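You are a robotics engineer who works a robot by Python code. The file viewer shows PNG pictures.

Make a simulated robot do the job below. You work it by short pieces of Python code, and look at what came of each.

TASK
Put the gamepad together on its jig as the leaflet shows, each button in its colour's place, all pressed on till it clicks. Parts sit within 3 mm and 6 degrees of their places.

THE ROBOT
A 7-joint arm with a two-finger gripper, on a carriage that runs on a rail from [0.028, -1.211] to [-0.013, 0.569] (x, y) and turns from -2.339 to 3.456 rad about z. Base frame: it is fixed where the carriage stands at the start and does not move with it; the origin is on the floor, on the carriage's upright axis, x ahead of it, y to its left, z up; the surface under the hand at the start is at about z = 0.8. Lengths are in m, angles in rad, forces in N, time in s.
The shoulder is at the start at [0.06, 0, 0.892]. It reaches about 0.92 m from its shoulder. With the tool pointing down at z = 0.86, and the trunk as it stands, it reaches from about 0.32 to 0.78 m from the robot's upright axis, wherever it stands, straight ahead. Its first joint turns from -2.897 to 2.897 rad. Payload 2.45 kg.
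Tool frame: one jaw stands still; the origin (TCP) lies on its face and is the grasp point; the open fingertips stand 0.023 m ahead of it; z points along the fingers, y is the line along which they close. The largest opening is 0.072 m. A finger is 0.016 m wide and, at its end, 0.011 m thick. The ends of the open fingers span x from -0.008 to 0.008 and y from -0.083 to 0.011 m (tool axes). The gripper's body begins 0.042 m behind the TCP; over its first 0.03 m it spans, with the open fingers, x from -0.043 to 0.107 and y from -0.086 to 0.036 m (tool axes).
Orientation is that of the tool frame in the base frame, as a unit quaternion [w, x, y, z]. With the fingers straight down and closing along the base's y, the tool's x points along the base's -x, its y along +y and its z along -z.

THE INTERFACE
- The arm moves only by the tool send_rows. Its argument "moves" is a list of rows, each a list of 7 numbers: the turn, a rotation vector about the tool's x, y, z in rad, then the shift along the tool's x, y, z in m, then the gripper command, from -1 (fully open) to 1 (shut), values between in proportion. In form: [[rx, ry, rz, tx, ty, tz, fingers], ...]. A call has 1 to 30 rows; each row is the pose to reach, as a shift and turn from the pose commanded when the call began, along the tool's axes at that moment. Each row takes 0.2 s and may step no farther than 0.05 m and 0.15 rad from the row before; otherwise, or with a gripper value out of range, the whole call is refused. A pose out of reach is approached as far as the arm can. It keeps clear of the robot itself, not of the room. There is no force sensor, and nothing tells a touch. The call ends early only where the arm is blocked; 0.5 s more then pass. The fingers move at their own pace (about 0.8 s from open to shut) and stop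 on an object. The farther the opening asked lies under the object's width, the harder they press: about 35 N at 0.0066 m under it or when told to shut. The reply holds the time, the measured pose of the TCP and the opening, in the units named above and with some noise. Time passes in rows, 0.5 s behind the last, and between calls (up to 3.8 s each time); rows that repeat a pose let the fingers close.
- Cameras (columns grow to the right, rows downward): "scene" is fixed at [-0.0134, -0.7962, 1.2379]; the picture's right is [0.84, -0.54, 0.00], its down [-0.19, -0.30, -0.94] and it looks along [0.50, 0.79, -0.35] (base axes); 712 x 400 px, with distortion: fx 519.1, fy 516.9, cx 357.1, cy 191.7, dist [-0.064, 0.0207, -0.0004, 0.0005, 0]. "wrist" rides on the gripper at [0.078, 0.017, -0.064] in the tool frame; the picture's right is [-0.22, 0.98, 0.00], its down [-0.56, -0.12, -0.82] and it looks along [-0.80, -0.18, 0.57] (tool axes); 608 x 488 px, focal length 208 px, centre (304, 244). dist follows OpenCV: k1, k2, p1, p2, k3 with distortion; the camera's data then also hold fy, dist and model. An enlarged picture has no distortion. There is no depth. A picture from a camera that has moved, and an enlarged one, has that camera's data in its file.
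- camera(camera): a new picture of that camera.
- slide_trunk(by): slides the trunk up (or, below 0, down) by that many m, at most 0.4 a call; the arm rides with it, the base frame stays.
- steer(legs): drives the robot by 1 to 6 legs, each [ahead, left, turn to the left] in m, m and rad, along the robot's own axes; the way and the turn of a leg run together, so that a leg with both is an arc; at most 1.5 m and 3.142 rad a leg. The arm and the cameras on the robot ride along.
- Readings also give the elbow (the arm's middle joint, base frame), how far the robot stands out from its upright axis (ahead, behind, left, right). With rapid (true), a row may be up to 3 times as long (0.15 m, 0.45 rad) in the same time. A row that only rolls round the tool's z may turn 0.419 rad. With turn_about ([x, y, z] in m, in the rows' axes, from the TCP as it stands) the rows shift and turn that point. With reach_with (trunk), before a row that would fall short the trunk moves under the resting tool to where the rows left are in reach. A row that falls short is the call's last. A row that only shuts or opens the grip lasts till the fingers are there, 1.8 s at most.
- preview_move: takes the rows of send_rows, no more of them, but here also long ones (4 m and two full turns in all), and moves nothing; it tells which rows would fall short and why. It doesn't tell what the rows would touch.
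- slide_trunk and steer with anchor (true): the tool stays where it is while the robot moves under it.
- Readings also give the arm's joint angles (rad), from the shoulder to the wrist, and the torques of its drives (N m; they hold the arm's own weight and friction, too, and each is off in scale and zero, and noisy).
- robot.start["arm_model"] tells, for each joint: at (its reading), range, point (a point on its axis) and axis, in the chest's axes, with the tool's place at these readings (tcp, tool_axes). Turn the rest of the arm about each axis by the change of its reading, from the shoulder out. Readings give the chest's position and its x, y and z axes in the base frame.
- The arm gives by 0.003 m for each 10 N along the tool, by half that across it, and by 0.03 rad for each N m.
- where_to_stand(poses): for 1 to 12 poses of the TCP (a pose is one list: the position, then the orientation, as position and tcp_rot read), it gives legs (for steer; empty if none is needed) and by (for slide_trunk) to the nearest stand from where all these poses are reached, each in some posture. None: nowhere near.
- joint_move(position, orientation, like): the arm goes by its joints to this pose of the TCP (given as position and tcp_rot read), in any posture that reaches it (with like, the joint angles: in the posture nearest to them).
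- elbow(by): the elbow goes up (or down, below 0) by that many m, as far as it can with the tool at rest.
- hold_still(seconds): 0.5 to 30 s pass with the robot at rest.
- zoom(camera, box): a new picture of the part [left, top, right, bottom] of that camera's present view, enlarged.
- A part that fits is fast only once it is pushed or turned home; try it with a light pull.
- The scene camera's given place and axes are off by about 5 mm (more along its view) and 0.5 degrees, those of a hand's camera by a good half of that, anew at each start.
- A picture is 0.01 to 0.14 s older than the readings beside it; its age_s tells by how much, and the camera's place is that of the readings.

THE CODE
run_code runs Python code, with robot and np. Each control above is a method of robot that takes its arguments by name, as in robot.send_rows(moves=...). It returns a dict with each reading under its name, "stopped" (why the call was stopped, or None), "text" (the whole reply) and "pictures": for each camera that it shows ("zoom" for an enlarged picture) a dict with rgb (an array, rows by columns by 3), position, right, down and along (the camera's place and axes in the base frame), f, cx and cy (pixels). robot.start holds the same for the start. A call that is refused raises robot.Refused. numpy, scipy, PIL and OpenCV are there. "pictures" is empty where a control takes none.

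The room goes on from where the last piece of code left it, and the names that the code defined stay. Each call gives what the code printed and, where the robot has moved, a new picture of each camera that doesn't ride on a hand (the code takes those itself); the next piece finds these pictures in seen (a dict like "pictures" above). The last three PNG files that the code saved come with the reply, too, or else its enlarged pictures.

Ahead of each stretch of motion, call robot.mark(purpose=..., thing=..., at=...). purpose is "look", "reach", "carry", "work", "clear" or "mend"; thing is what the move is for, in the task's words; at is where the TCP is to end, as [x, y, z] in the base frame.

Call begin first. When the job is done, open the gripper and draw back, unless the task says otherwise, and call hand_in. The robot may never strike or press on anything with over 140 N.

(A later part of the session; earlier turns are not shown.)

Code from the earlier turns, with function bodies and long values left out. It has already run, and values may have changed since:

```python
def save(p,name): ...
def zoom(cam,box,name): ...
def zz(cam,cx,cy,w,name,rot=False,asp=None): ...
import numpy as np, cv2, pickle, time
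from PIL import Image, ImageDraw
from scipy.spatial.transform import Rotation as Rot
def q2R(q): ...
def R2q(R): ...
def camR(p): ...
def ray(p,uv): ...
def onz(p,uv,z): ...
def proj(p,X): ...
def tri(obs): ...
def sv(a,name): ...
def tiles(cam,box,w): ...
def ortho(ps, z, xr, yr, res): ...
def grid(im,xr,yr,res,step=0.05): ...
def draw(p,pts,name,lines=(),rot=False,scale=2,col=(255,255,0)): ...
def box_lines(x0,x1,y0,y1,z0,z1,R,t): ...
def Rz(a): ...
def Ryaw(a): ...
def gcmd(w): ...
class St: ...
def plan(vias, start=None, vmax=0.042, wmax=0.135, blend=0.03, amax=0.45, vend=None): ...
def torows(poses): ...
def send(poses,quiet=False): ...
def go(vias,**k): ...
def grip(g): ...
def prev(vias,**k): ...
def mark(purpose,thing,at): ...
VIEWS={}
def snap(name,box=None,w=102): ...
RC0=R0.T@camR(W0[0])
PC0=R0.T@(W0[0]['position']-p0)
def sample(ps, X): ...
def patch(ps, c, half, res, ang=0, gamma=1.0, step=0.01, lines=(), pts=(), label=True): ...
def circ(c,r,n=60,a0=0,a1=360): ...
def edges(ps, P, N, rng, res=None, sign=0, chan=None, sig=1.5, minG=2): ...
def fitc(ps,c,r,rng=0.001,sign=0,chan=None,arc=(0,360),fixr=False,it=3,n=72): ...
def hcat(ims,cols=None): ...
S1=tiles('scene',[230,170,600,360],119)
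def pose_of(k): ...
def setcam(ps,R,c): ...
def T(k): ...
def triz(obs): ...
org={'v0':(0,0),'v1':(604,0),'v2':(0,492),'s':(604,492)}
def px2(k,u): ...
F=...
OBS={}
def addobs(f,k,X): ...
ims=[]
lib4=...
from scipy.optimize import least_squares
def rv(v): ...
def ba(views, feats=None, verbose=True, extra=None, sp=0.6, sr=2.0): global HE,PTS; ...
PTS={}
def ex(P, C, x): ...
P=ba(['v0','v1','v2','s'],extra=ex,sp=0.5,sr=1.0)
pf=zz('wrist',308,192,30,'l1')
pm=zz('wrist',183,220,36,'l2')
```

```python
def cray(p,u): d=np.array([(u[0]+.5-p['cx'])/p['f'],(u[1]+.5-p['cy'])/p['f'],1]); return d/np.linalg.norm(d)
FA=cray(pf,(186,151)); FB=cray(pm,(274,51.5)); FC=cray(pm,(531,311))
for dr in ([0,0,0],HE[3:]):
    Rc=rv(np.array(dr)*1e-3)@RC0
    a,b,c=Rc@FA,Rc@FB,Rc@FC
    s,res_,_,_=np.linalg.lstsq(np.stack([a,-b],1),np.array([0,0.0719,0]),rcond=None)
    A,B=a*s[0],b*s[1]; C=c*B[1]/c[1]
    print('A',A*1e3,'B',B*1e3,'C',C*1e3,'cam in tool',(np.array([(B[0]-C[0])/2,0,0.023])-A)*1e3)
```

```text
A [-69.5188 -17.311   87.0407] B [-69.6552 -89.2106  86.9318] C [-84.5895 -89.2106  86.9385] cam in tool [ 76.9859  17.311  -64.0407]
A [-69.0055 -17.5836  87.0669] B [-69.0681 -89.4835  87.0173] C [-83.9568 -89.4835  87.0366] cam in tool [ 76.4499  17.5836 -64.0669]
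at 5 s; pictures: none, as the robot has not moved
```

```python
def finger_cam(dr):
    Rc=rv(np.array(dr)*1e-3)@RC0
    a,b,c=Rc@FA,Rc@FB,Rc@FC
    s=np.linalg.lstsq(np.stack([a,-b],1),np.array([0,0.0719,0]),rcond=None)[0]
    A,B=a*s[0],b*s[1]; C=c*B[1]/c[1]
    return np.array([(B[0]-C[0])/2,0,0.023])-A, np.array([A[0]-B[0],A[2]-B[2],B[2]-C[2]])*1e3
LEVEL=[['hLs','hRs','hW','hN','hE','hS'],['pTL','pTR','pBL','pBR'],['dN','dW','dE','dS']]
def ex(P,C,x):
    r=[]
    for grp in LEVEL:
        z=np.array([P[g][2] for g in grp if g in P])
        if len(z)>1: r+=list((z-z.mean())*1e3/0.05)
    pc,e=finger_cam(x[3:6])
    r+=list(e/0.1); r+=list((pc*1e3-x[:3]-np.array([78,17,-64]))/0.4)
    return np.array(r)
def upd():
    global PCT,RCT
    PCT=finger_cam(HE[3:])[0]; RCT=rv(HE[3:]*1e-3)@RC0
P=ba(['v0','v1','v2','s'],extra=ex,sp=0.5,sr=1.0); upd(); print(PCT)
def toolpose(k):
    R,c=pose_of(k); Rt=R@RCT.T; return c-Rt@PCT,Rt
def toolerr(k):
    p,R=toolpose(k); pc,Rc,g=VIEWS[k]['cmd']
    return (p-pc)*1e3,Rot.from_matrix(R@Rc.T).as_rotvec()*1e3
for k in ('v0','v1','v2'): print(k,toolerr(k))
for f in ('hLs','pTL','dN','mot'): print(f,P[f])
ims=[patch(T(k),(0.672,-0.19,0.806),(0.06,0.09),0.00014,gamma=0.6) for k in ('v2','s')]
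sv(ims[0],'o1'); sv(ims[1],'o2')
```

```text
hand-eye [-1.62  0.66 -0.03  1.22  3.53  3.71] sd [0.42 0.4  0.41 1.07 1.02 1.49]
v0 [-0.24  0.08 -0.25  0.09  0.26 -0.09]
v1 [ 0.56 -0.14  0.16 -0.21 -0.25 -0.14]
v2 [-0.27  0.09  0.07  0.27  0.26  0.16]
s [-4.19 -7.91  3.52  4.07  0.73 11.67]
res mm: rms 0.015 []
[ 0.0764  0.0176 -0.064 ]
v0 (array([ 0.2653,  0.4064, -0.0828]), array([ 0.0882,  0.261 , -0.0901]))
v1 (array([ 1.1622,  0.9752, -0.6174]), array([ 3.233 , -1.0756, -0.4873]))
v2 (array([2.3441, 0.896 , 0.1613]), array([-1.5085, -1.3478, -0.8024]))
hLs [ 0.571  -0.1592  0.8171]
pTL [ 0.4886 -0.1361  0.8114]
dN [ 0.4909 -0.3198  0.8123]
mot [ 0.5765 -0.3079  0.8146]
at 5 s; pictures: o1.png, o2.png
```

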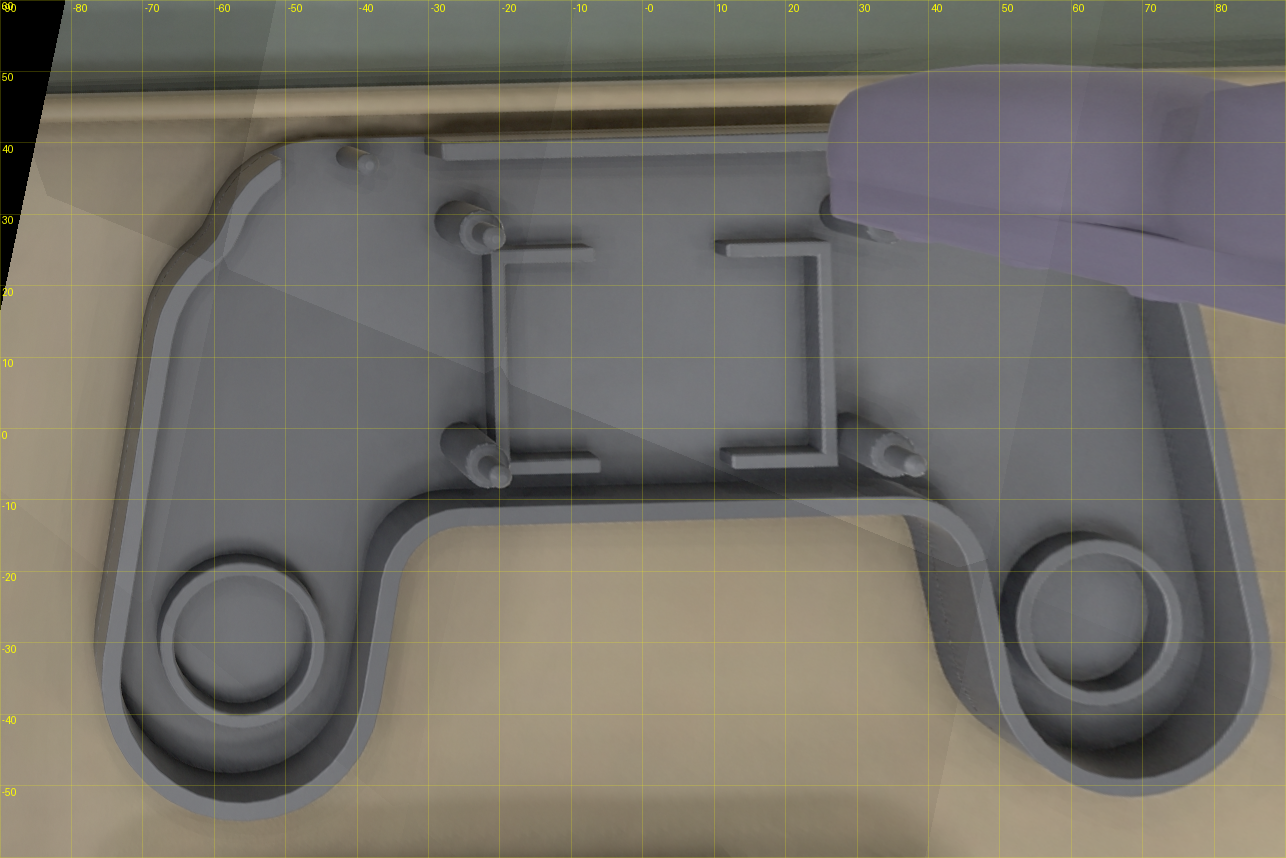

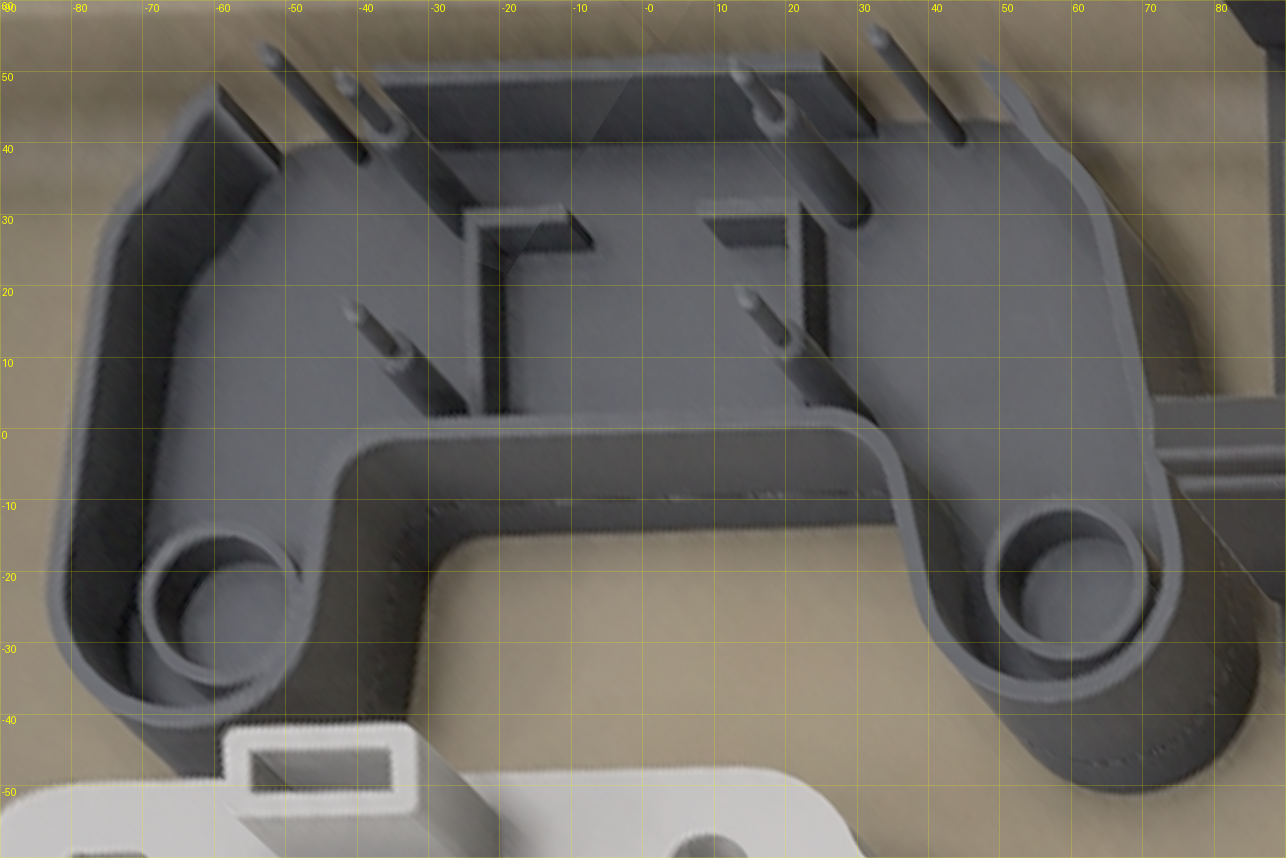

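```python
lib5=r'''
def fitl(ps,A,B,rng=0.001,sign=0,chan=None,n=40,it=2):
    # line near A-B (same z); normal = left of A->B; returns the ends moved onto the edge
    A=np.array(A,float);B=np.array(B,float)
    for k in range(it):
        d=(B-A)/np.linalg.norm(B-A); N=np.cross([0,0,1.],d); t=np.linspace(0,1,n); P=A+t[:,None]*(B-A)
        E,w=edges(ps,P,np.tile(N,(n,1)),rng if k==0 else max(rng*0.5,0.0004),sign=sign,chan=chan); ok=w>0
        if ok.sum()<5: return None
        o=((E-P)@N)[ok]*1e3
        s=least_squares(lambda x:x[0]*(1-t[ok])+x[1]*t[ok]-o,[np.median(o)]*2,loss='cauchy',f_scale=0.08)
        A=A+N*s.x[0]*1e-3;B=B+N*s.x[1]*1e-3
    return dict(A=A,B=B,rms=np.median(np.abs(s.fun)),inl=(np.abs(s.fun)<0.15).sum()/n)
def lift(k,X,z):
    c=pose_of(k)[1]; X=np.asarray(X,float); return c+(X-c)*((z-c[2])/(X[...,2]-c[2]))[...,None]
def mcirc(views,c,r,rng=0.001,name=None,show=None,it=2,**kw):
    c=np.array(c,float)
    for i in range(it):
        os_={k:fitc(T(k),c,r,rng if i==0 else min(rng,0.0006),**kw) for k in views}
        os_={k:o for k,o in os_.items() if o}
        if len(os_)>1: c,e=triz([(k,o['c']) for k,o in os_.items()])
        else: c,e=list(os_.values())[0]['c'],0
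        if not kw.get('fixr'): r=np.mean([o['r']*(pose_of(k)[1][2]-c[2])/(pose_of(k)[1][2]-o['c'][2]) for k,o in os_.items()])
    print(name,c,'r %.2f'%(r*1e3),'miss',np.round(e,2),[(k,round(o['r']*1e3,2),round(o['inl'],2)) for k,o in os_.items()])
    if show is not None:
        for k,o in os_.items(): show.append(patch(T(k),c,r*1.4,r*2.8/200,step=0,lines=[circ(o['c'],o['r'])],gamma=0.7))
    return c,r,os_
'''
open('lib5.py','w').write(lib5); exec(lib5)
def pp(u,c=(0.672,-0.19,0.806),h=(0.06,0.09),res=0.00014,ang=0):
    a=np.radians(ang); U=np.array([np.cos(a),np.sin(a),0]); Rt=np.array([np.sin(a),-np.cos(a),0])
    return np.array(c)+(h[0]-u[1]*res)*U+(u[0]*res-h[1])*Rt
gl=triz([('v2',pp((242,644))),('s',pp((222,609)))]); gr=triz([('v2',pp((1098,622))),('s',pp((1068,585)))]); print(gl,gr)
sh=[]
RL=mcirc(['v2','s'],gl[0],0.0094,0.0006,'ringL',sh,sign=1); RR_=mcirc(['v2','s'],gr[0],0.0094,0.0006,'ringR',sh,sign=1)
mcirc(['v2','s'],gl[0],0.0112,0.0006,'ringLo',sh,sign=-1); mcirc(['v2','s'],gr[0],0.0112,0.0006,'ringRo',sh,sign=-1)
sv(hcat(sh,4),'o1')
for nm,(a,b) in dict(wall_in=((660,503),(660,418)),wall_out=((660,521),(660,433))).items(): 
    Pa,Pb=pp(a),pp(b); 
    zs=np.linspace(0.806,0.82,141); d=[abs((lambda q:q[0]+0.025*q[1])(lift('v2',Pa,z)-lift('s',Pb,z))) for z in zs]; z=zs[np.argmin(d)]; print(nm,z,lift('v2',Pa,z))
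```

```text
(array([ 0.6434, -0.1337,  0.8081]), array([0.5225, 0.5225])) (array([ 0.6464, -0.252 ,  0.8081]), array([0.4932, 0.4932]))
ringL [ 0.6437 -0.1338  0.8084] r 9.55 miss [0.82 0.82] [('v2', np.float64(9.65), np.float64(0.96)), ('s', np.float64(9.44), np.float64(0.74))]
ringR [ 0.6465 -0.2517  0.8084] r 9.77 miss [0.41 0.41] [('v2', np.float64(9.54), np.float64(0.97)), ('s', np.float64(10.02), np.float64(0.64))]
ringLo [ 0.6435 -0.1336  0.8084] r 11.08 miss [0.46 0.46] [('v2', np.float64(11.32), np.float64(0.97)), ('s', np.float64(10.83), np.float64(0.57))]
ringRo [ 0.6466 -0.252   0.8084] r 11.36 miss [0.72 0.72] [('v2', np.float64(11.39), np.float64(1.0)), ('s', np.float64(11.34), np.float64(0.79))]
wall_in 0.8117 [ 0.6642 -0.1887  0.8117]
wall_out 0.8119 [ 0.6618 -0.1886  0.8119]
at 5 s; pictures: o1.png
```

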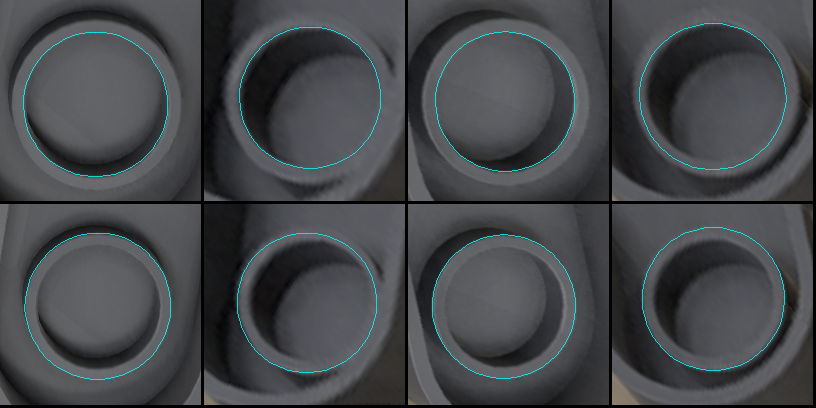

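```python
sh=[]
for nm,g in (('ringL',RL),('ringR',RR_)):
    o=fitc(T('v2'),g[2]['v2']['c'],0.0095,0.0005,sign=1); addobs(nm,'v2',o['c'])
    c=pp((222,609)) if nm=='ringL' else pp((1068,585)); c=lift('s',c,0.8084)
    o=fitc(T('s'),c,0.0095,0.0005,sign=1,fixr=True,arc=(-90,150)); addobs(nm,'s',o['c']); sh.append(patch(T('s'),o['c'],0.014,0.0001,step=0,lines=[circ(o['c'],o['r'])],gamma=0.7))
for nm,a,b in (('rb1',(830,240),(802,200)),('rb2',(594,260),(570,219)),('rb3',(727,256),(700,217))):
    print(triz([('v2',pp(a)),('s',pp(b))]))
LEVEL.append(['ringL','ringR'])
P=ba(['v0','v1','v2','s'],extra=ex,sp=0.5,sr=1.0); upd(); print(PCT,P['ringL'],P['ringR'],P['hLs'])
sv(hcat(sh),'o1')
```

```text
(array([ 0.6994, -0.2151,  0.8082]), array([0.7827, 0.7827]))
(array([ 0.6967, -0.1826,  0.8082]), array([0.9279, 0.9279]))
(array([ 0.6971, -0.2009,  0.8082]), array([0.7387, 0.7387]))
hand-eye [-1.67  0.63 -0.07  1.12  3.97  3.72] sd [0.42 0.4  0.41 1.05 1.02 1.49]
v0 [-0.15  0.08 -0.13  0.25  0.54 -0.04]
v1 [ 0.42 -0.09 -0.03 -0.62 -0.39  0.3 ]
v2 [-0.25  0.04  0.16  0.41  0.22 -0.37]
s [-1.34 -9.66  0.72  7.39  0.85 14.71]
res mm: rms 0.191 [('hLs', 's', np.float64(0.21)), ('hW', 's', np.float64(0.21)), ('hN', 's', np.float64(0.24)), ('ringL', 's', np.float64(0.92)), ('ringR', 's', np.float64(0.85))]
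[ 0.0764  0.0176 -0.0641] [ 0.6431 -0.1333  0.8084] [ 0.6462 -0.2514  0.8084] [ 0.5709 -0.1591  0.8171]
at 5 s; pictures: o1.png
```

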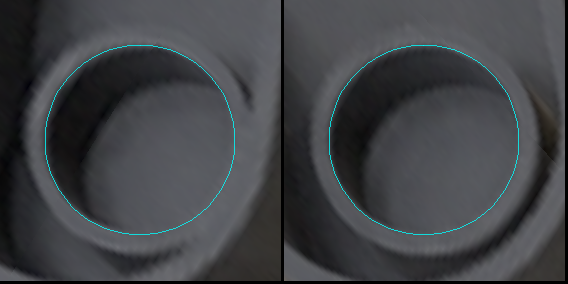

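```python
old=T('v2')
V=snap('v2b',[95,0,325,235])
VIEWS['v2b']['R'],VIEWS['v2b']['c']=pose_of('v2')
for nm,g in (('ringL',RL),('ringR',RR_)):
    print(fitc(old,g[2]['v2']['c'],0.0095,0.0005,sign=1)['c'],fitc(T('v2b'),g[2]['v2']['c'],0.0095,0.002,sign=1)['c'])
a=patch(old,(0.672,-0.19,0.806),(0.06,0.09),0.0002,step=0).astype(float); b=patch(T('v2b'),(0.672,-0.19,0.806),(0.06,0.09),0.0002,step=0).astype(float)
sv(np.abs(a-b)*4,'o1')
```

```text
v2b cam in cmd tool: [ 78.87  19.58 -64.  ] rot [-1.58 -1.81  0.96] age 0.105
[ 0.643  -0.1332  0.8084] [ 0.643  -0.1332  0.8084]
[ 0.6461 -0.2514  0.8083] [ 0.6461 -0.2514  0.8083]
at 5 s; pictures: o1.png
```

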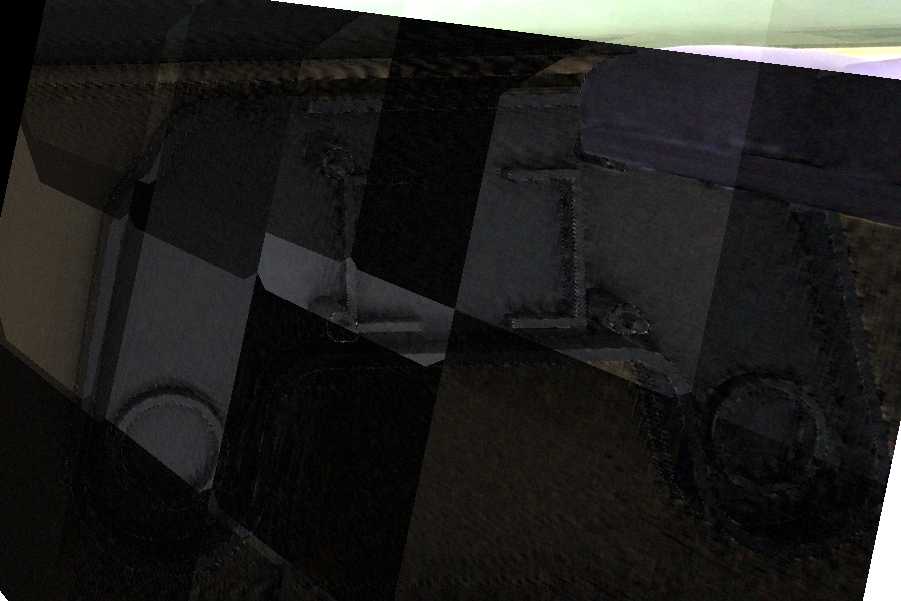

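```python
print('ages',S1[0]['age_s'],VIEWS['v2']['tiles'][0]['age_s'])
for k in list(OBS):
    if k[0].startswith('ring'): del OBS[k]
P=ba(['v0','v1','v2','s'],extra=ex,sp=0.5,sr=1.0,verbose=False); upd()
def cmd_for(p,R,k):
    # command that brings the true tool to (p,R), with the error seen in view k
    ep,er=toolerr(k); return np.asarray(p,float)-ep*1e-3, rv(-er*1e-3)@R
pc,Rc=cmd_for((0.666,-0.1918,0.826+0.023),Ryaw(-88.5),'v2')
mark('reach','bottom shell',(0.665,-0.192,0.83))
go([(pc+[0.004,0.002,0.012],Rc,gcmd(0.026)),(pc,Rc,gcmd(0.022))])
V=snap('v3'); sv(V['full']['rgb'],'l1')
```

```text
ages 0.095 0.105
t 5.9 rows 4 cmd [ 0.6637 -0.1927  0.8488] err mm [ 0.  -0.4 -0.6] mrad [2.7 0.1 1.3] w 0.022 tq [0.02, -31.3, -2.34, -6.19, -0.03, 0.17, -0.03]
v3 cam in cmd tool: [ 79.32  18.51 -61.76] rot [2.91 2.12 0.7 ] age 0.112
at 6 s; pictures: scene, l1.png
```

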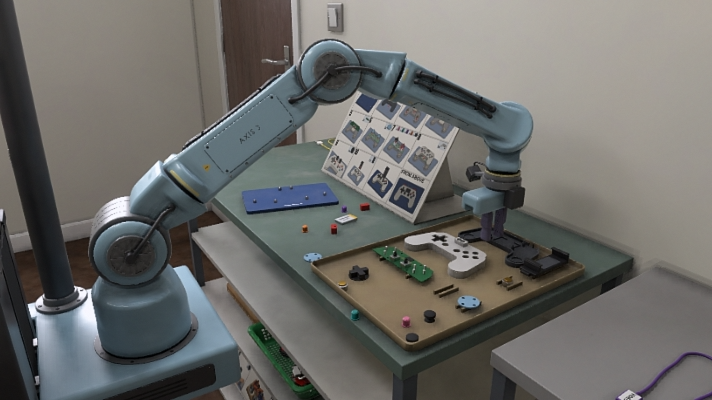

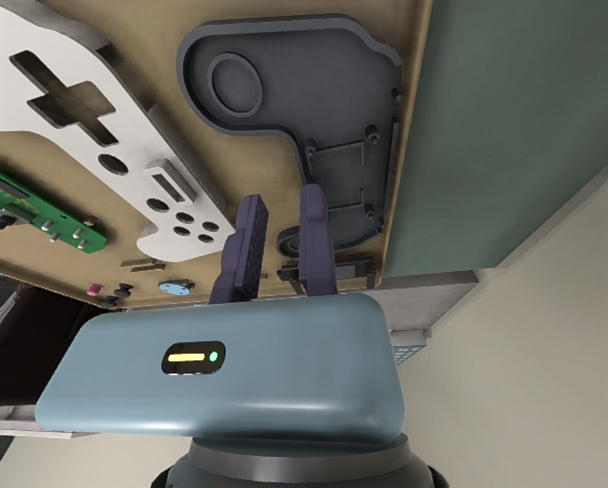

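```python
V=snap('v3',[40,10,420,300])
def init_pose(k):
    V=VIEWS[k]; R=camR(V['full']); c=np.array(V['full']['position'],float); Rt=R@RC0.T
    V['c']=c+Rt@(HE[:3]*1e-3); V['R']=Rt@rv(HE[3:]*1e-3)@RC0
init_pose('v3')
RAD={f:F[f][0] for f in F}; RAD.update(hLs=.00645,hRs=.00645,hW=.00595,hN=.00595,hE=.00595,hS=.00595,pTL=.00196,pTR=.00196,pBL=.00196,pBR=.00196,dN=.0024,dW=.0024,dE=.0024,dS=.0024)
def observe(k,fs,rng=0.002,sign=1,show=None,mininl=0.6,**kw):
    for f in fs:
        o=fitc(T(k),PTS[f],RAD[f],rng,sign=sign,**kw)
        if o is None: print(f,'unseen'); continue
        ok=o['inl']>=mininl and abs(o['r']-RAD[f])<0.0004
        print(f,np.round((o['c']-PTS[f])[:2]*1e3,2),'r %.2f inl %.2f'%(o['r']*1e3,o['inl']),'' if ok else 'REJECT')
        if ok: addobs(f,k,o['c'])
        if show is not None: show.append(patch(T(k),o['c'],RAD[f]*1.5,RAD[f]*3/160,step=0,lines=[circ(o['c'],o['r'])],gamma=0.8))
sh=[]
observe('v3',['hLs','hRs','hW','hN','hE','hS','pTR'],rng=0.002,show=sh)
sv(hcat(sh,7),'o1')
P=ba(['v0','v1','v2','v3','s'],extra=ex,sp=0.6,sr=1.0); upd(); print(PCT,toolerr('v3'),toolpose('v3')[0])
S2=tiles('scene',[430,205,560,275],119); VIEWS['s']['tiles']=S2+[]; 
sv(patch(T('v3'),(0.672,-0.19,0.806),(0.06,0.09),0.00014,gamma=0.6),'o2')
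sv(patch(T('s'),(0.672,-0.19,0.806),(0.06,0.09),0.00014,gamma=0.6),'o3')
```

```text
v3 cam in cmd tool: [ 79.32  18.51 -61.76] rot [2.91 2.12 0.7 ] age 0.112
hLs [1.23 1.67] r 6.33 inl 0.99 
hRs [1.21 2.39] r 6.32 inl 0.99 
hW [-0.92  1.02] r 4.78 inl 0.26 REJECT
hN [-0.98 -1.19] r 6.27 inl 0.35 REJECT
hE [0.6  1.64] r 5.16 inl 0.25 REJECT
hS [0.16 0.01] r 5.82 inl 0.22 REJECT
pTR [-0.17 -0.02] r 2.17 inl 0.33 REJECT
hand-eye [-1.53  0.84 -0.05  1.23  3.72  3.54] sd [0.41 0.41 0.41 1.08 1.01 1.52]
v0 [-0.47  0.2  -0.51  0.31  0.32 -0.11]
v1 [ 0.39  0.01 -0.18 -0.04  0.03 -0.25]
v2 [-0.49  0.36 -0.38  0.38  0.22  0.04]
v3 [ 0.6  -0.55  1.24 -0.42  0.16  0.35]
s [-4.72 -8.14  3.26  4.15  0.8  11.75]
res mm: rms 0.019 []
[ 0.0764  0.0176 -0.0641] (array([ 2.0598,  0.9991, -1.0813]), array([ 1.6178,  3.124 , -0.3536])) [ 0.6657 -0.1917  0.8478]
at 6 s; pictures: o1.png, o2.png, o3.png
```

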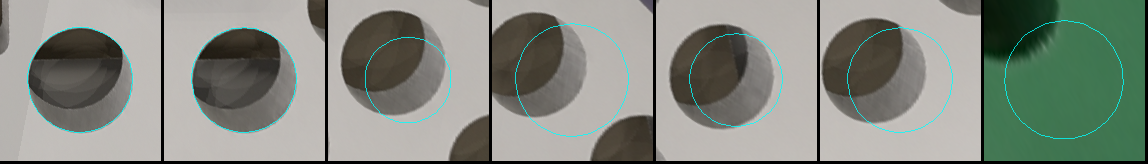

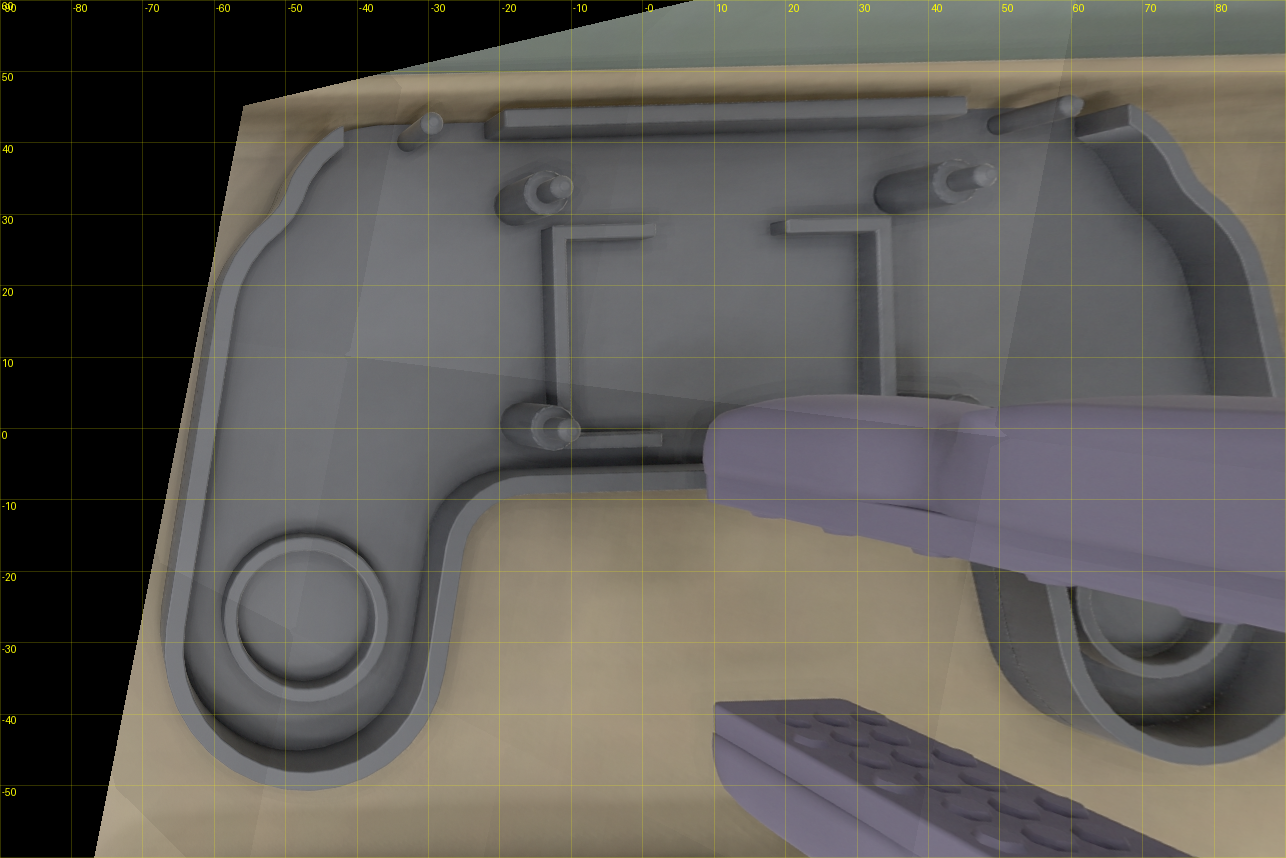

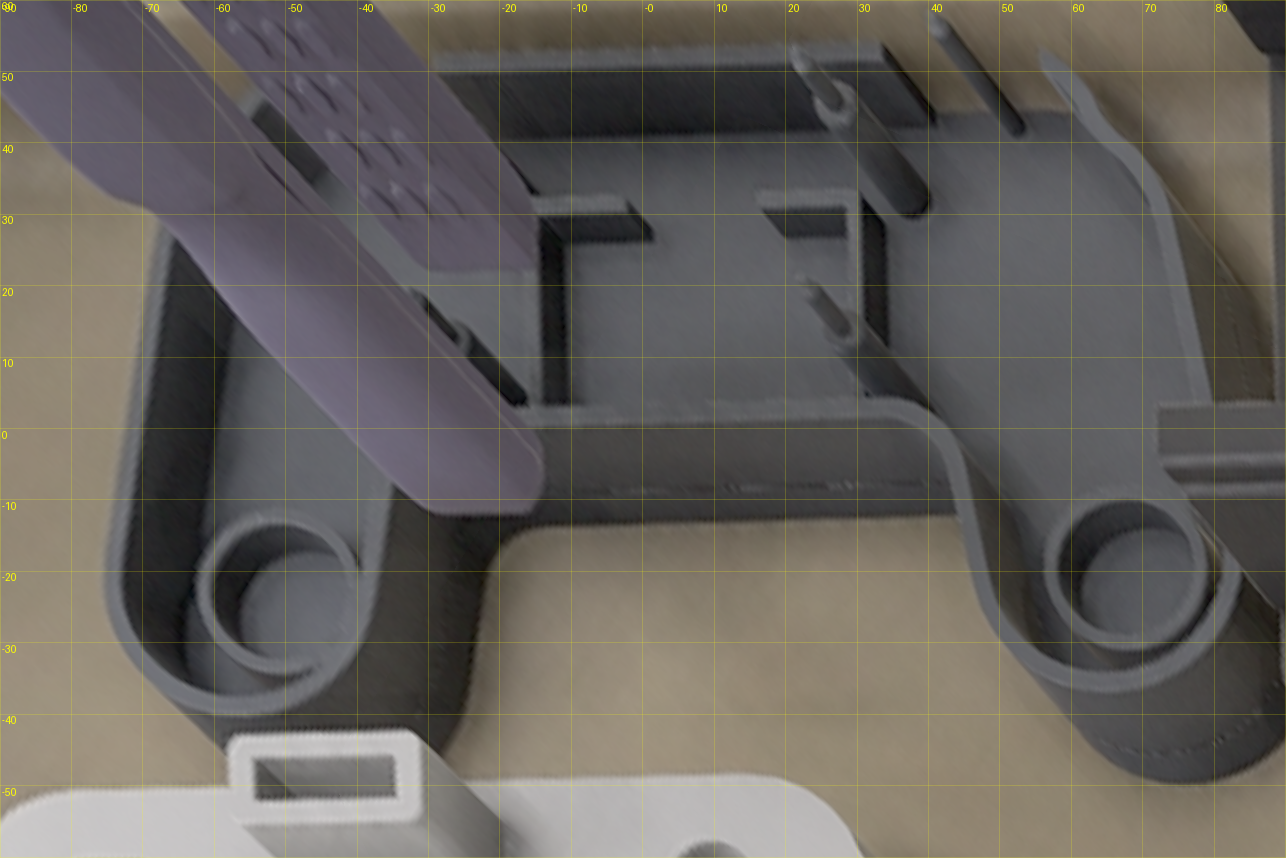

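```python
sh=[]
observe('v3',['hLs','hRs','hW','hN','hE','hS','pTR'],rng=0.001,show=sh)
g=dict(ringL=((305,618),(279,593)),ringR=((1160,592),(1131,573)))
o=fitc(T('v3'),lift('v3',pp(g['ringL'][0]),.8084),0.0095,0.0005,sign=1); addobs('ringL','v3',o['c']); sh.append(patch(T('v3'),o['c'],0.014,0.00018,step=0,lines=[circ(o['c'],o['r'])],gamma=0.7)); print(o['r'],o['inl'])
for nm in g:
    o=fitc(T('s'),lift('s',pp(g[nm][1]),.8084),0.0095,0.0005,sign=1,fixr=True,arc=(-90,150)); addobs(nm,'s',o['c']); sh.append(patch(T('s'),o['c'],0.014,0.00018,step=0,lines=[circ(o['c'],o['r'])],gamma=0.7))
for nm,a,b in (('rb1',(891,217),(862,186)),('rb2',(656,236),(629,209)),('rb3',(786,233),(760,203)),('wl',(966,110),(884,63))):
    print(nm,triz([('v3',pp(a)),('s',pp(b))]))
sv(hcat(sh,5),'o1')
P=ba(['v0','v1','v2','v3','s'],extra=ex,sp=0.7,sr=1.0); upd(); print(PCT,toolerr('v3'),toolpose('v3')[0],P['ringL'],P['hLs'])
```

```text
hLs [ 0.   -0.04] r 6.45 inl 0.99 
hRs [0.01 0.06] r 6.45 inl 0.99 
hW [0.   0.16] r 5.95 inl 0.99 
hN [-0.03  0.27] r 5.94 inl 0.99 
hE [0.   0.27] r 5.94 inl 1.00 
hS [-0.    0.18] r 5.95 inl 1.00 
pTR [-0.11 -0.16] r 1.95 inl 1.00 
0.009562943800873433 0.9027777777777778
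rb1 (array([ 0.7018, -0.2234,  0.8079]), array([0.6315, 0.6315]))
rb2 (array([ 0.699 , -0.1908,  0.8079]), array([0.4115, 0.4115]))
rb3 (array([ 0.6996, -0.209 ,  0.8078]), array([0.6395, 0.6395]))
wl (array([ 0.7151, -0.23  ,  0.8107]), array([0.0647, 0.0647]))
hand-eye [-1.5   0.75 -0.09  0.9   3.97  3.44] sd [0.41 0.41 0.41 1.06 0.94 1.54]
v0 [-0.51  0.18 -0.64  0.17  0.24 -0.02]
v1 [ 0.32 -0.05 -0.24 -0.07  0.28 -0.14]
v2 [-0.58  0.34 -0.5   0.4   0.82  0.17]
v3 [ 0.82 -0.41  1.67 -0.47 -0.8  -0.04]
s [-4.78 -7.93  3.52  4.02  1.25 11.56]
res mm: rms 0.022 []
[ 0.0764  0.0176 -0.0641] (array([ 2.2474,  1.1739, -0.6736]), array([ 1.5676,  2.1596, -0.746 ])) [ 0.6659 -0.1915  0.8482] [ 0.6461 -0.1421  0.8079] [ 0.5707 -0.1588  0.8164]
at 6 s; pictures: o1.png
```

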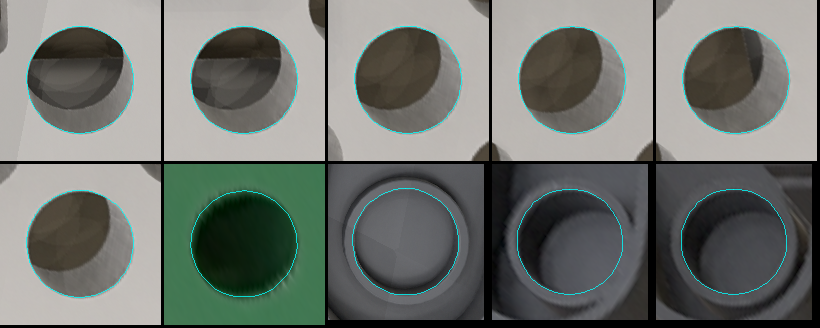

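```python
ps=T('v3'); Rl=PTS['ringL']
zw=0.8113
def L(a,b,z,sign=0,rng=0.0008,k='v3'):
    o=fitl(T(k),lift(k,pp(a),z),lift(k,pp(b),z),rng,sign); d=o['B']-o['A']; print(o['A'],o['B'],'ang %.2f'%np.degrees(np.arctan2(d[1],d[0])),round(o['inl'],2)); return o
a=L((520,474),(695,470),zw,-1); b=L((520,492),(695,488),zw,1); c=L((520,126),(950,112),zw,1); d=L((520,110),(950,97),zw,-1)
rr=lift('s',pose_of('s')[1]+pose_of('s')[0]@OBS[('ringR','s')],Rl[2]); print(Rl,rr,np.linalg.norm(rr-Rl),np.degrees(np.arctan2(*(rr-Rl)[1::-1])))
print('gap ends',lift('v3',pp((656,236)),Rl[2]),lift('v3',pp((786,233)),Rl[2]),lift('v3',pp((662,440)),Rl[2]))
```

```text
[ 0.6664 -0.1699  0.8113] [ 0.667  -0.1932  0.8113] ang -88.46 1.0
[ 0.6639 -0.1699  0.8113] [ 0.6645 -0.1932  0.8113] ang -88.55 0.85
[ 0.7131 -0.1699  0.8113] [ 0.7147 -0.2271  0.8113] ang -88.41 1.0
[ 0.7153 -0.1699  0.8113] [ 0.717  -0.2271  0.8113] ang -88.34 0.95
[ 0.6461 -0.1421  0.8079] [ 0.6494 -0.26    0.8079] 0.11794008542582314 -88.39335906896801
gap ends [ 0.6987 -0.1905  0.8079] [ 0.6991 -0.2084  0.8079] [ 0.6706 -0.1913  0.8079]
at 6 s; pictures: none, as the robot has not moved
```

```python
def vcam(k,X,f,size=(500,500)):
    # a virtual narrow camera of view k aimed at X
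    R,c=pose_of(k); a=np.asarray(X,float)-c; a/=np.linalg.norm(a)
    r=np.cross(a,[0,0,1.]); r/=np.linalg.norm(r); d=np.cross(a,r)
    return dict(position=c,right=r,down=d,along=a,f=f*np.linalg.norm(np.asarray(X)-c),cx=size[0]/2,cy=size[1]/2,size=size)
def vview(k,X,half,n=500,lines=(),pts=(),gamma=0.7,ps=None,asp=1.0):
    v=vcam(k,X,n/2/half,(int(n*asp),n)); uv=np.stack(np.meshgrid(np.arange(int(n*asp))+.5,np.arange(n)+.5),-1)
    im=np.nan_to_num(sample(ps if ps is not None else T(k),v['position']+ray(v,uv)*0.3)); im=255*(im/255)**gamma
    I=Image.fromarray(np.clip(im,0,255).astype(np.uint8)); D=ImageDraw.Draw(I,'RGBA')
    for Ln in lines: D.line([tuple(u-0.5) for u in proj(v,np.array(Ln))],fill=(0,255,255,170))
    for Q in pts:
        for u in np.atleast_2d(proj(v,Q)): D.ellipse([u[0]-2,u[1]-2,u[0]+1,u[1]+1],fill=(255,0,0,255))
    return np.array(I),v
def fing(p,R,w,h=0.012):
    return box_lines(-.0075,.0075,0,.003,0.023-h,.023,R,p)+box_lines(-.0075,.0075,-w-.003,-w,0.023-h,.023,R,p)
p3,R3=toolpose('v3'); p2,R2=toolpose('v2')
a,va=vview('s',p3+R3@[0,-.011,.018],0.022,600,fing(p3,R3,0.022))
b,vb=vview('s',p2+R2@[0,0,.018],0.022,600,fing(p2,R2,0.0719),ps=setcam(S1,*pose_of('s')))
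sv(hcat([a,b]),'o1')
a,_=vview('v3',p3+R3@[0,-.011,.018],0.022,800,fing(p3,R3,0.022)); sv(a,'o2')
```

```text
at 6 s; pictures: o1.png, o2.png
```

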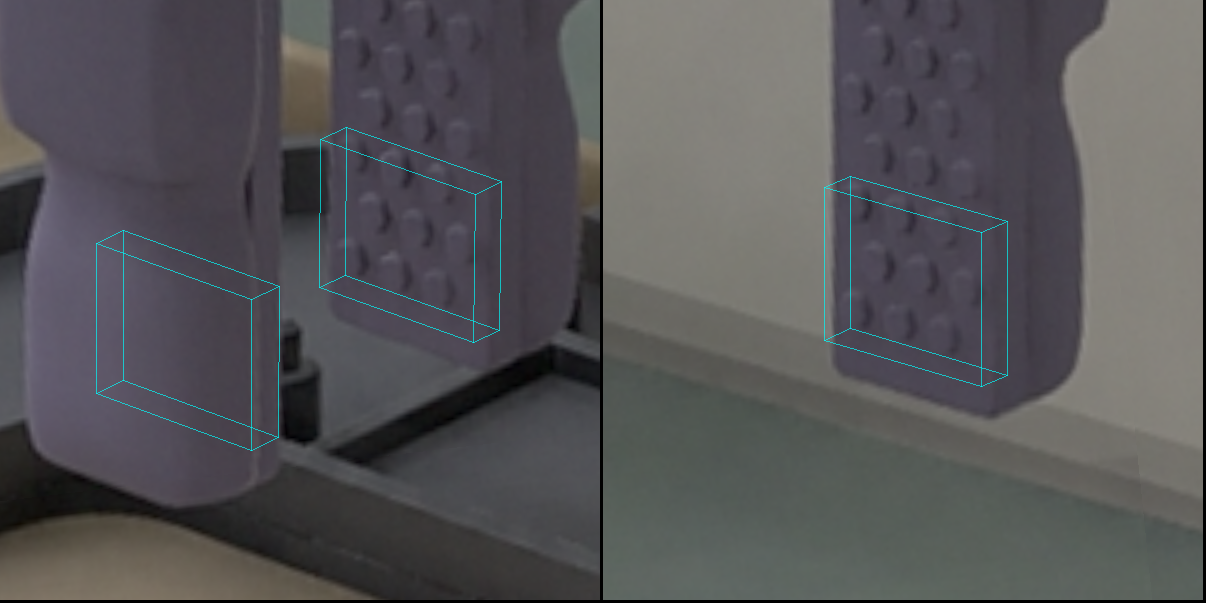

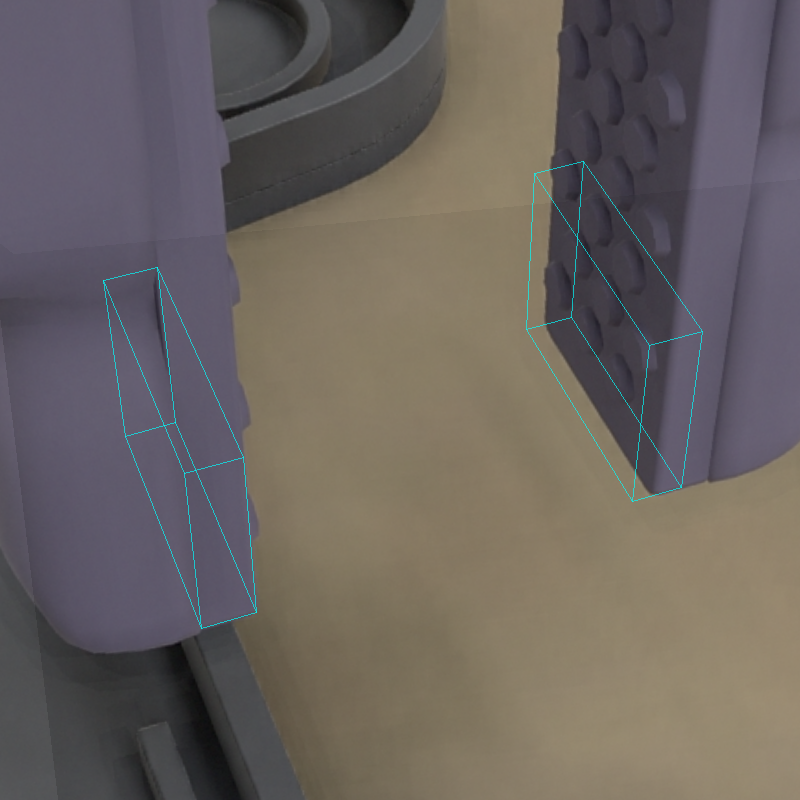

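```python
pm3=zz('wrist',255,203,36,'l2'); print({k:v for k,v in pm3.items() if k in('f','cx','cy')})
sv(cv2.resize((255*(pm3['rgb']/255.)**0.6).astype(np.uint8),None,fx=2,fy=2,interpolation=cv2.INTER_CUBIC),'l2')
sv(cv2.resize((255*(pm['rgb']/255.)**0.6).astype(np.uint8),None,fx=2,fy=2,interpolation=cv2.INTER_CUBIC),'l1')
b,vb=vview('s',p2+R2@[0,0,.022],0.012,600,ps=setcam(S1,*pose_of('s')))
a,va=vview('s',p3+R3@[0,0,.022],0.012,600)
sv(hcat([a,b]),'o1')
```

```text
{'f': 3321.1, 'cx': 1088.0, 'cy': 900.0}
at 6 s; pictures: l2.png, l1.png, o1.png
```

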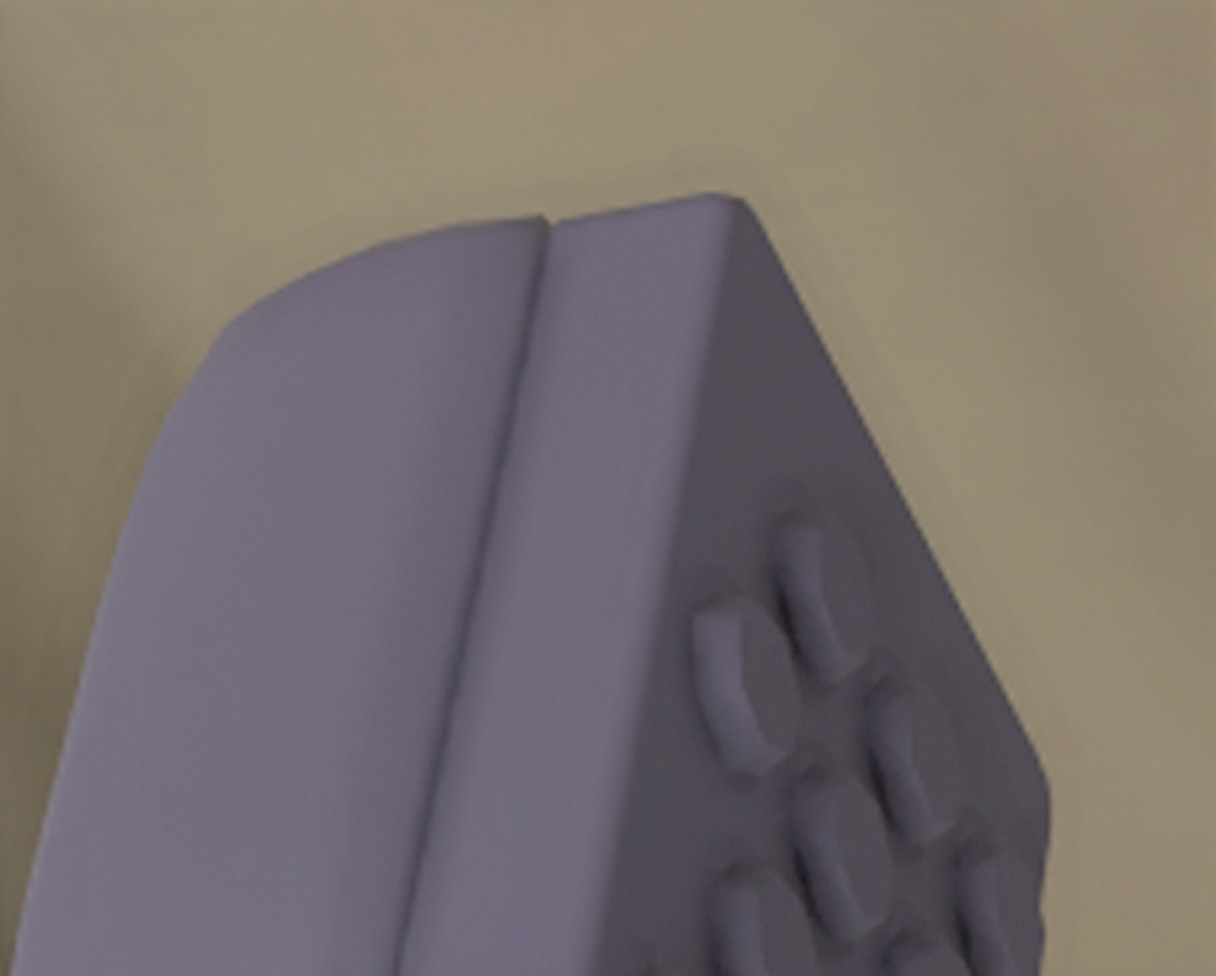

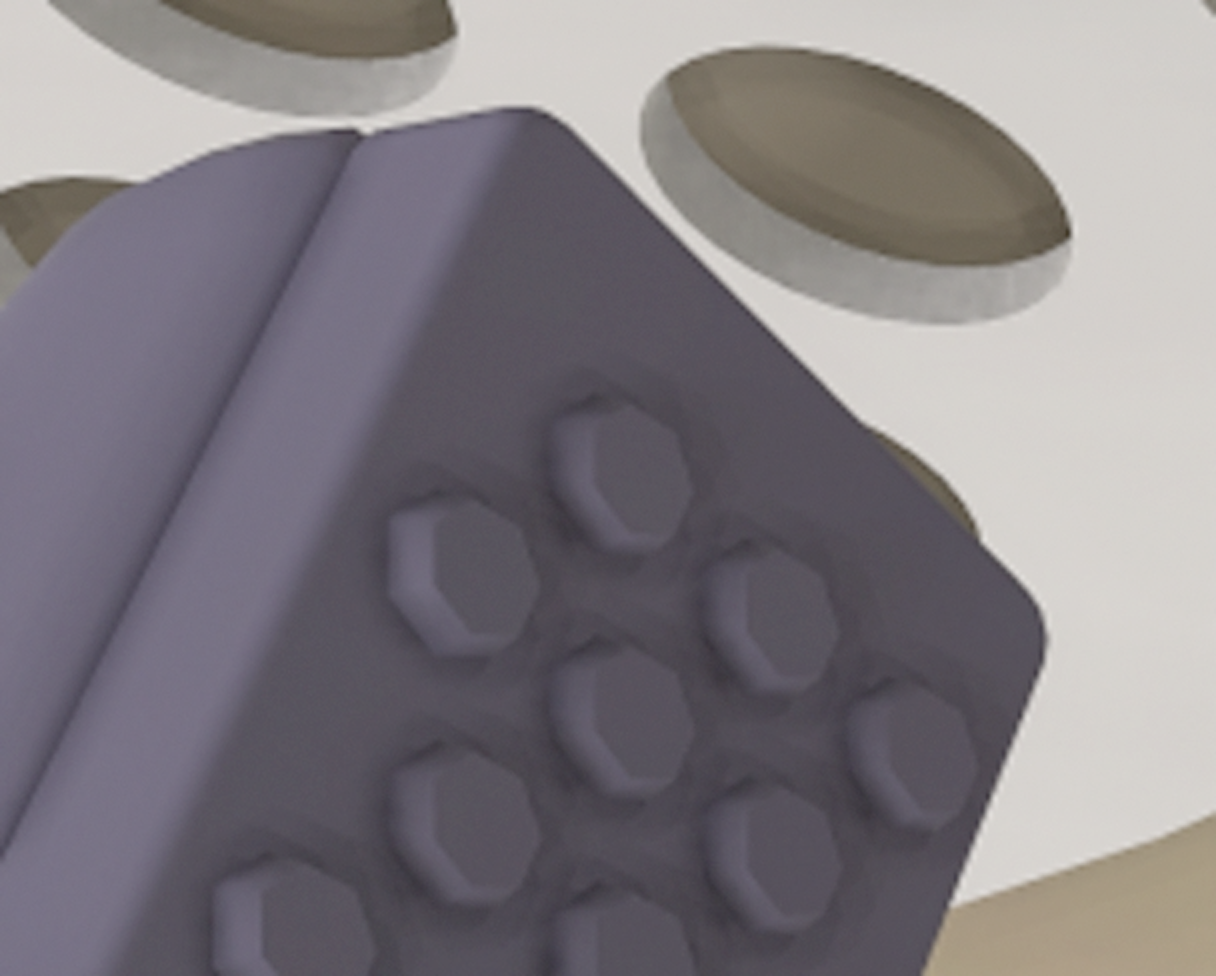

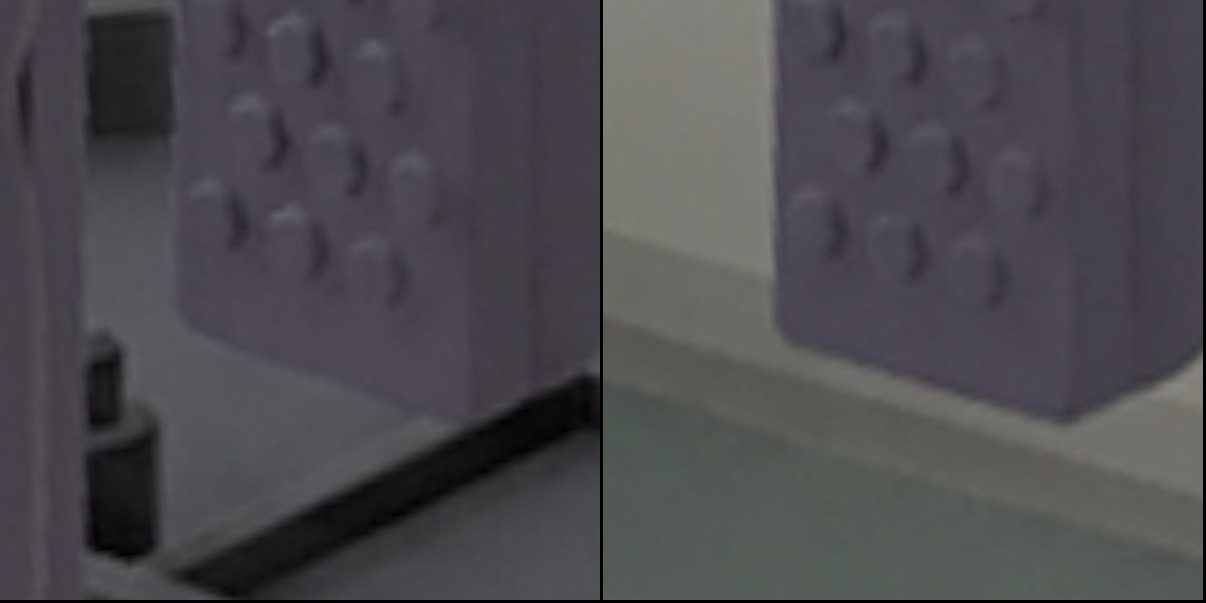

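```python
def cray2(p,u): return cray(p,((u[0]+.5)/2-.5,(u[1]+.5)/2-.5))
FB2=cray2(pm3,(742,187.6)); FC2=cray2(pm3,(1053,785))
PAIRS=[(cray2(pm3,a),cray2(pm,b)) for a,b in (((551,224),(367,133)),((738,609),(433,510)),((695,617),(390,518)))]
Rs_,cs_=pose_of('s')
SF=[(k,sx,Rs_.T@ray(v,np.array(u)+.5)) for k,v,sx,u in (('v3',va,1,(180,322)),('v3',va,-1,(468,428)),('v2',vb,1,(173,338)),('v2',vb,-1,(465,428)))]
lib4=lib4.replace("X=X0+x[6+6*nv:].reshape(-1,3)*1e-3","X=X0+x[6+6*nv:len(x)-NX].reshape(-1,3)*1e-3").replace("np.zeros(6+6*nv+3*len(fs))","np.zeros(6+6*nv+3*len(fs)+NX)").replace("X=X0+s.x[6+6*nv:].reshape(-1,3)*1e-3","X=X0+s.x[6+6*nv:len(s.x)-NX].reshape(-1,3)*1e-3; global XE; XE=s.x[len(s.x)-NX:].copy()")
open('lib4.py','w').write(lib4); exec(lib4); NX=5
def ex(P,C,x,raw=False):
    r=[]
    for grp in LEVEL:
        z=np.array([P[g][2] for g in grp if g in P])
        if len(z)>1: r+=list((z-z.mean())*1e3/0.05)
    e=x[-5:]; pc=np.array([78,18,-65.])+e[:3]; dl=1.2+e[3]; hw=7.6+e[4]; Rc=rv(x[3:6]*1e-3)@RC0
    f=[]
    for d,X in ((FA,(hw,dl/2,23)),(FB,(hw,-71.9-dl/2,23)),(FC,(-hw,-71.9-dl/2,23)),(FB2,(hw,-22-dl/2,23)),(FC2,(-hw,-22-dl/2,23))):
        f+=list(np.cross(np.array(X)-pc,Rc@d)/0.1)
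    for i,(a,b) in enumerate(PAIRS):
        a,b=Rc@a,Rc@b; M=np.stack([a,-b],1); s=np.linalg.lstsq(M,np.array([0,49.9,0]),rcond=None)[0]; f+=list((M@s-[0,49.9,0])/0.06)
        if i==0: q=pc+a*s[0]; f+=[(q[0]-hw)/0.2,(q[2]-23)/0.2]
    for k,sx,d in SF:
        R,c=C[k]; Rt=R@Rc.T; X=c+Rt@(np.array([sx*hw,dl/2,23])-pc)*1e-3
        f+=list(np.cross(X-C['s'][1],C['s'][0]@d)*1e3/0.2)
    r+=f; r+=list((pc-x[:3]-np.array([78,17,-64]))/0.4)
    if raw: print(np.round(f,1))
    return np.array(r)
def upd():
    global PCT,RCT,DL,HW
    PCT=(np.array([78,18,-65.])+XE[:3])*1e-3; RCT=rv(HE[3:]*1e-3)@RC0; DL=1.2+XE[3]; HW=7.6+XE[4]
P=ba(['v0','v1','v2','v3','s'],extra=ex,sp=0.7,sr=1.0); upd(); print(PCT,DL,HW)
ex(P,{k:pose_of(k) for k in ('v2','v3','s')},np.r_[HE,XE],True)
for k in ('v0','v1','v2','v3'): print(k,toolerr(k))
print(toolpose('v3')[0],P['ringL'],P['hLs'],P['pTL'])
```

```text
hand-eye [-0.18  1.43 -1.81 -0.43  3.27  2.8 ] sd [0.43 0.38 0.43 0.94 0.91 1.05]
v0 [ 0.07  0.24 -0.55  0.06 -0.33  0.31]
v1 [ 0.57 -0.24 -0.19 -0.13  0.51 -0.32]
v2 [-1.07  0.42 -0.61  0.62  1.21  0.12]
v3 [ 0.39 -0.36  1.59 -0.26 -0.82 -0.16]
s [-6.05 -8.24  4.08  4.44 -0.89 12.11]
res mm: rms 0.025 []
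[ 0.078   0.0185 -0.0659] 1.4914552712004054 7.588362818895142
[ 0.1 -0.5 -0.  -0.4 -0.3 -0.7 -0.5 -0.3 -0.8  0.5  0.3  0.5  0.4  0.8  0.7 -0.2 -0.  -0.1  1.2 -1.5  0.2 -0.   0.2  0.2 -0.   0.2  0.1 -0.5 -0.6
 -0.3  0.  -0.4  0.   0.2  0.5 -0.4  0.7  0.3]
v0 (array([ 0.7668,  0.4725, -0.3992]), array([ 0.0571, -0.3265,  0.3059]))
v1 (array([ 1.1332,  0.6805, -1.0723]), array([ 3.3175, -0.3175, -0.6623]))
v2 (array([ 1.3641,  1.1016, -0.6   ]), array([-1.164 , -0.3944, -0.8346]))
v3 (array([ 1.5612,  0.9503, -0.8333]), array([ 1.7787,  2.1463, -0.864 ]))
[ 0.6652 -0.1917  0.848 ] [ 0.6464 -0.1408  0.8095] [ 0.5709 -0.1576  0.8178] [ 0.4883 -0.1346  0.8121]
at 6 s; pictures: none, as the robot has not moved
```

```python
yaw=1.6; up=Rz(yaw)@[1,0,0]; rt=Rz(yaw)@[0,-1,0]
M=PTS['ringL']+0.059*rt; M[2]=0
a=L((520,474),(695,470),0.8129,-1); print((a['B']-M)@up)
g=M+0.0195*up; zt=PTS['ringL'][2]-0.0026+0.0008+0.023
p1,Rc=cmd_for(g+0.0012*up+[0,0,zt],Ryaw(-90+yaw),'v3')
mark('reach','bottom shell',p1)
go([(p1+[0,0,0.010],Rc,gcmd(0.016),0.3),(p1,Rc,gcmd(0.014),0.12)],blend=0.004)
V=snap('v4',[130,20,420,260]); init_pose('v4')
p4,R4=toolpose('v4')
sv(hcat([vview('v4',p4+R4@[0,-.004,.018],0.022,700)[0]]),'o1')
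```

```text
[ 0.6668 -0.169   0.8129] [ 0.6674 -0.1919  0.8129] ang -88.47 1.0
0.019537348842774083
t 7.3 rows 4 cmd [ 0.6672 -0.2002  0.8315] err mm [ 0.1 -1.2  0.5] mrad [ 1.8 -0.7 -3.3] w 0.0138 tq [0.3, -30.5, -2.24, -6.41, -0.03, 0.16, -0.02]
v4 cam in cmd tool: [ 78.45  19.3  -64.51] rot [-1.41  2.17  2.21] age 0.097
at 7 s; pictures: scene, o1.png
```

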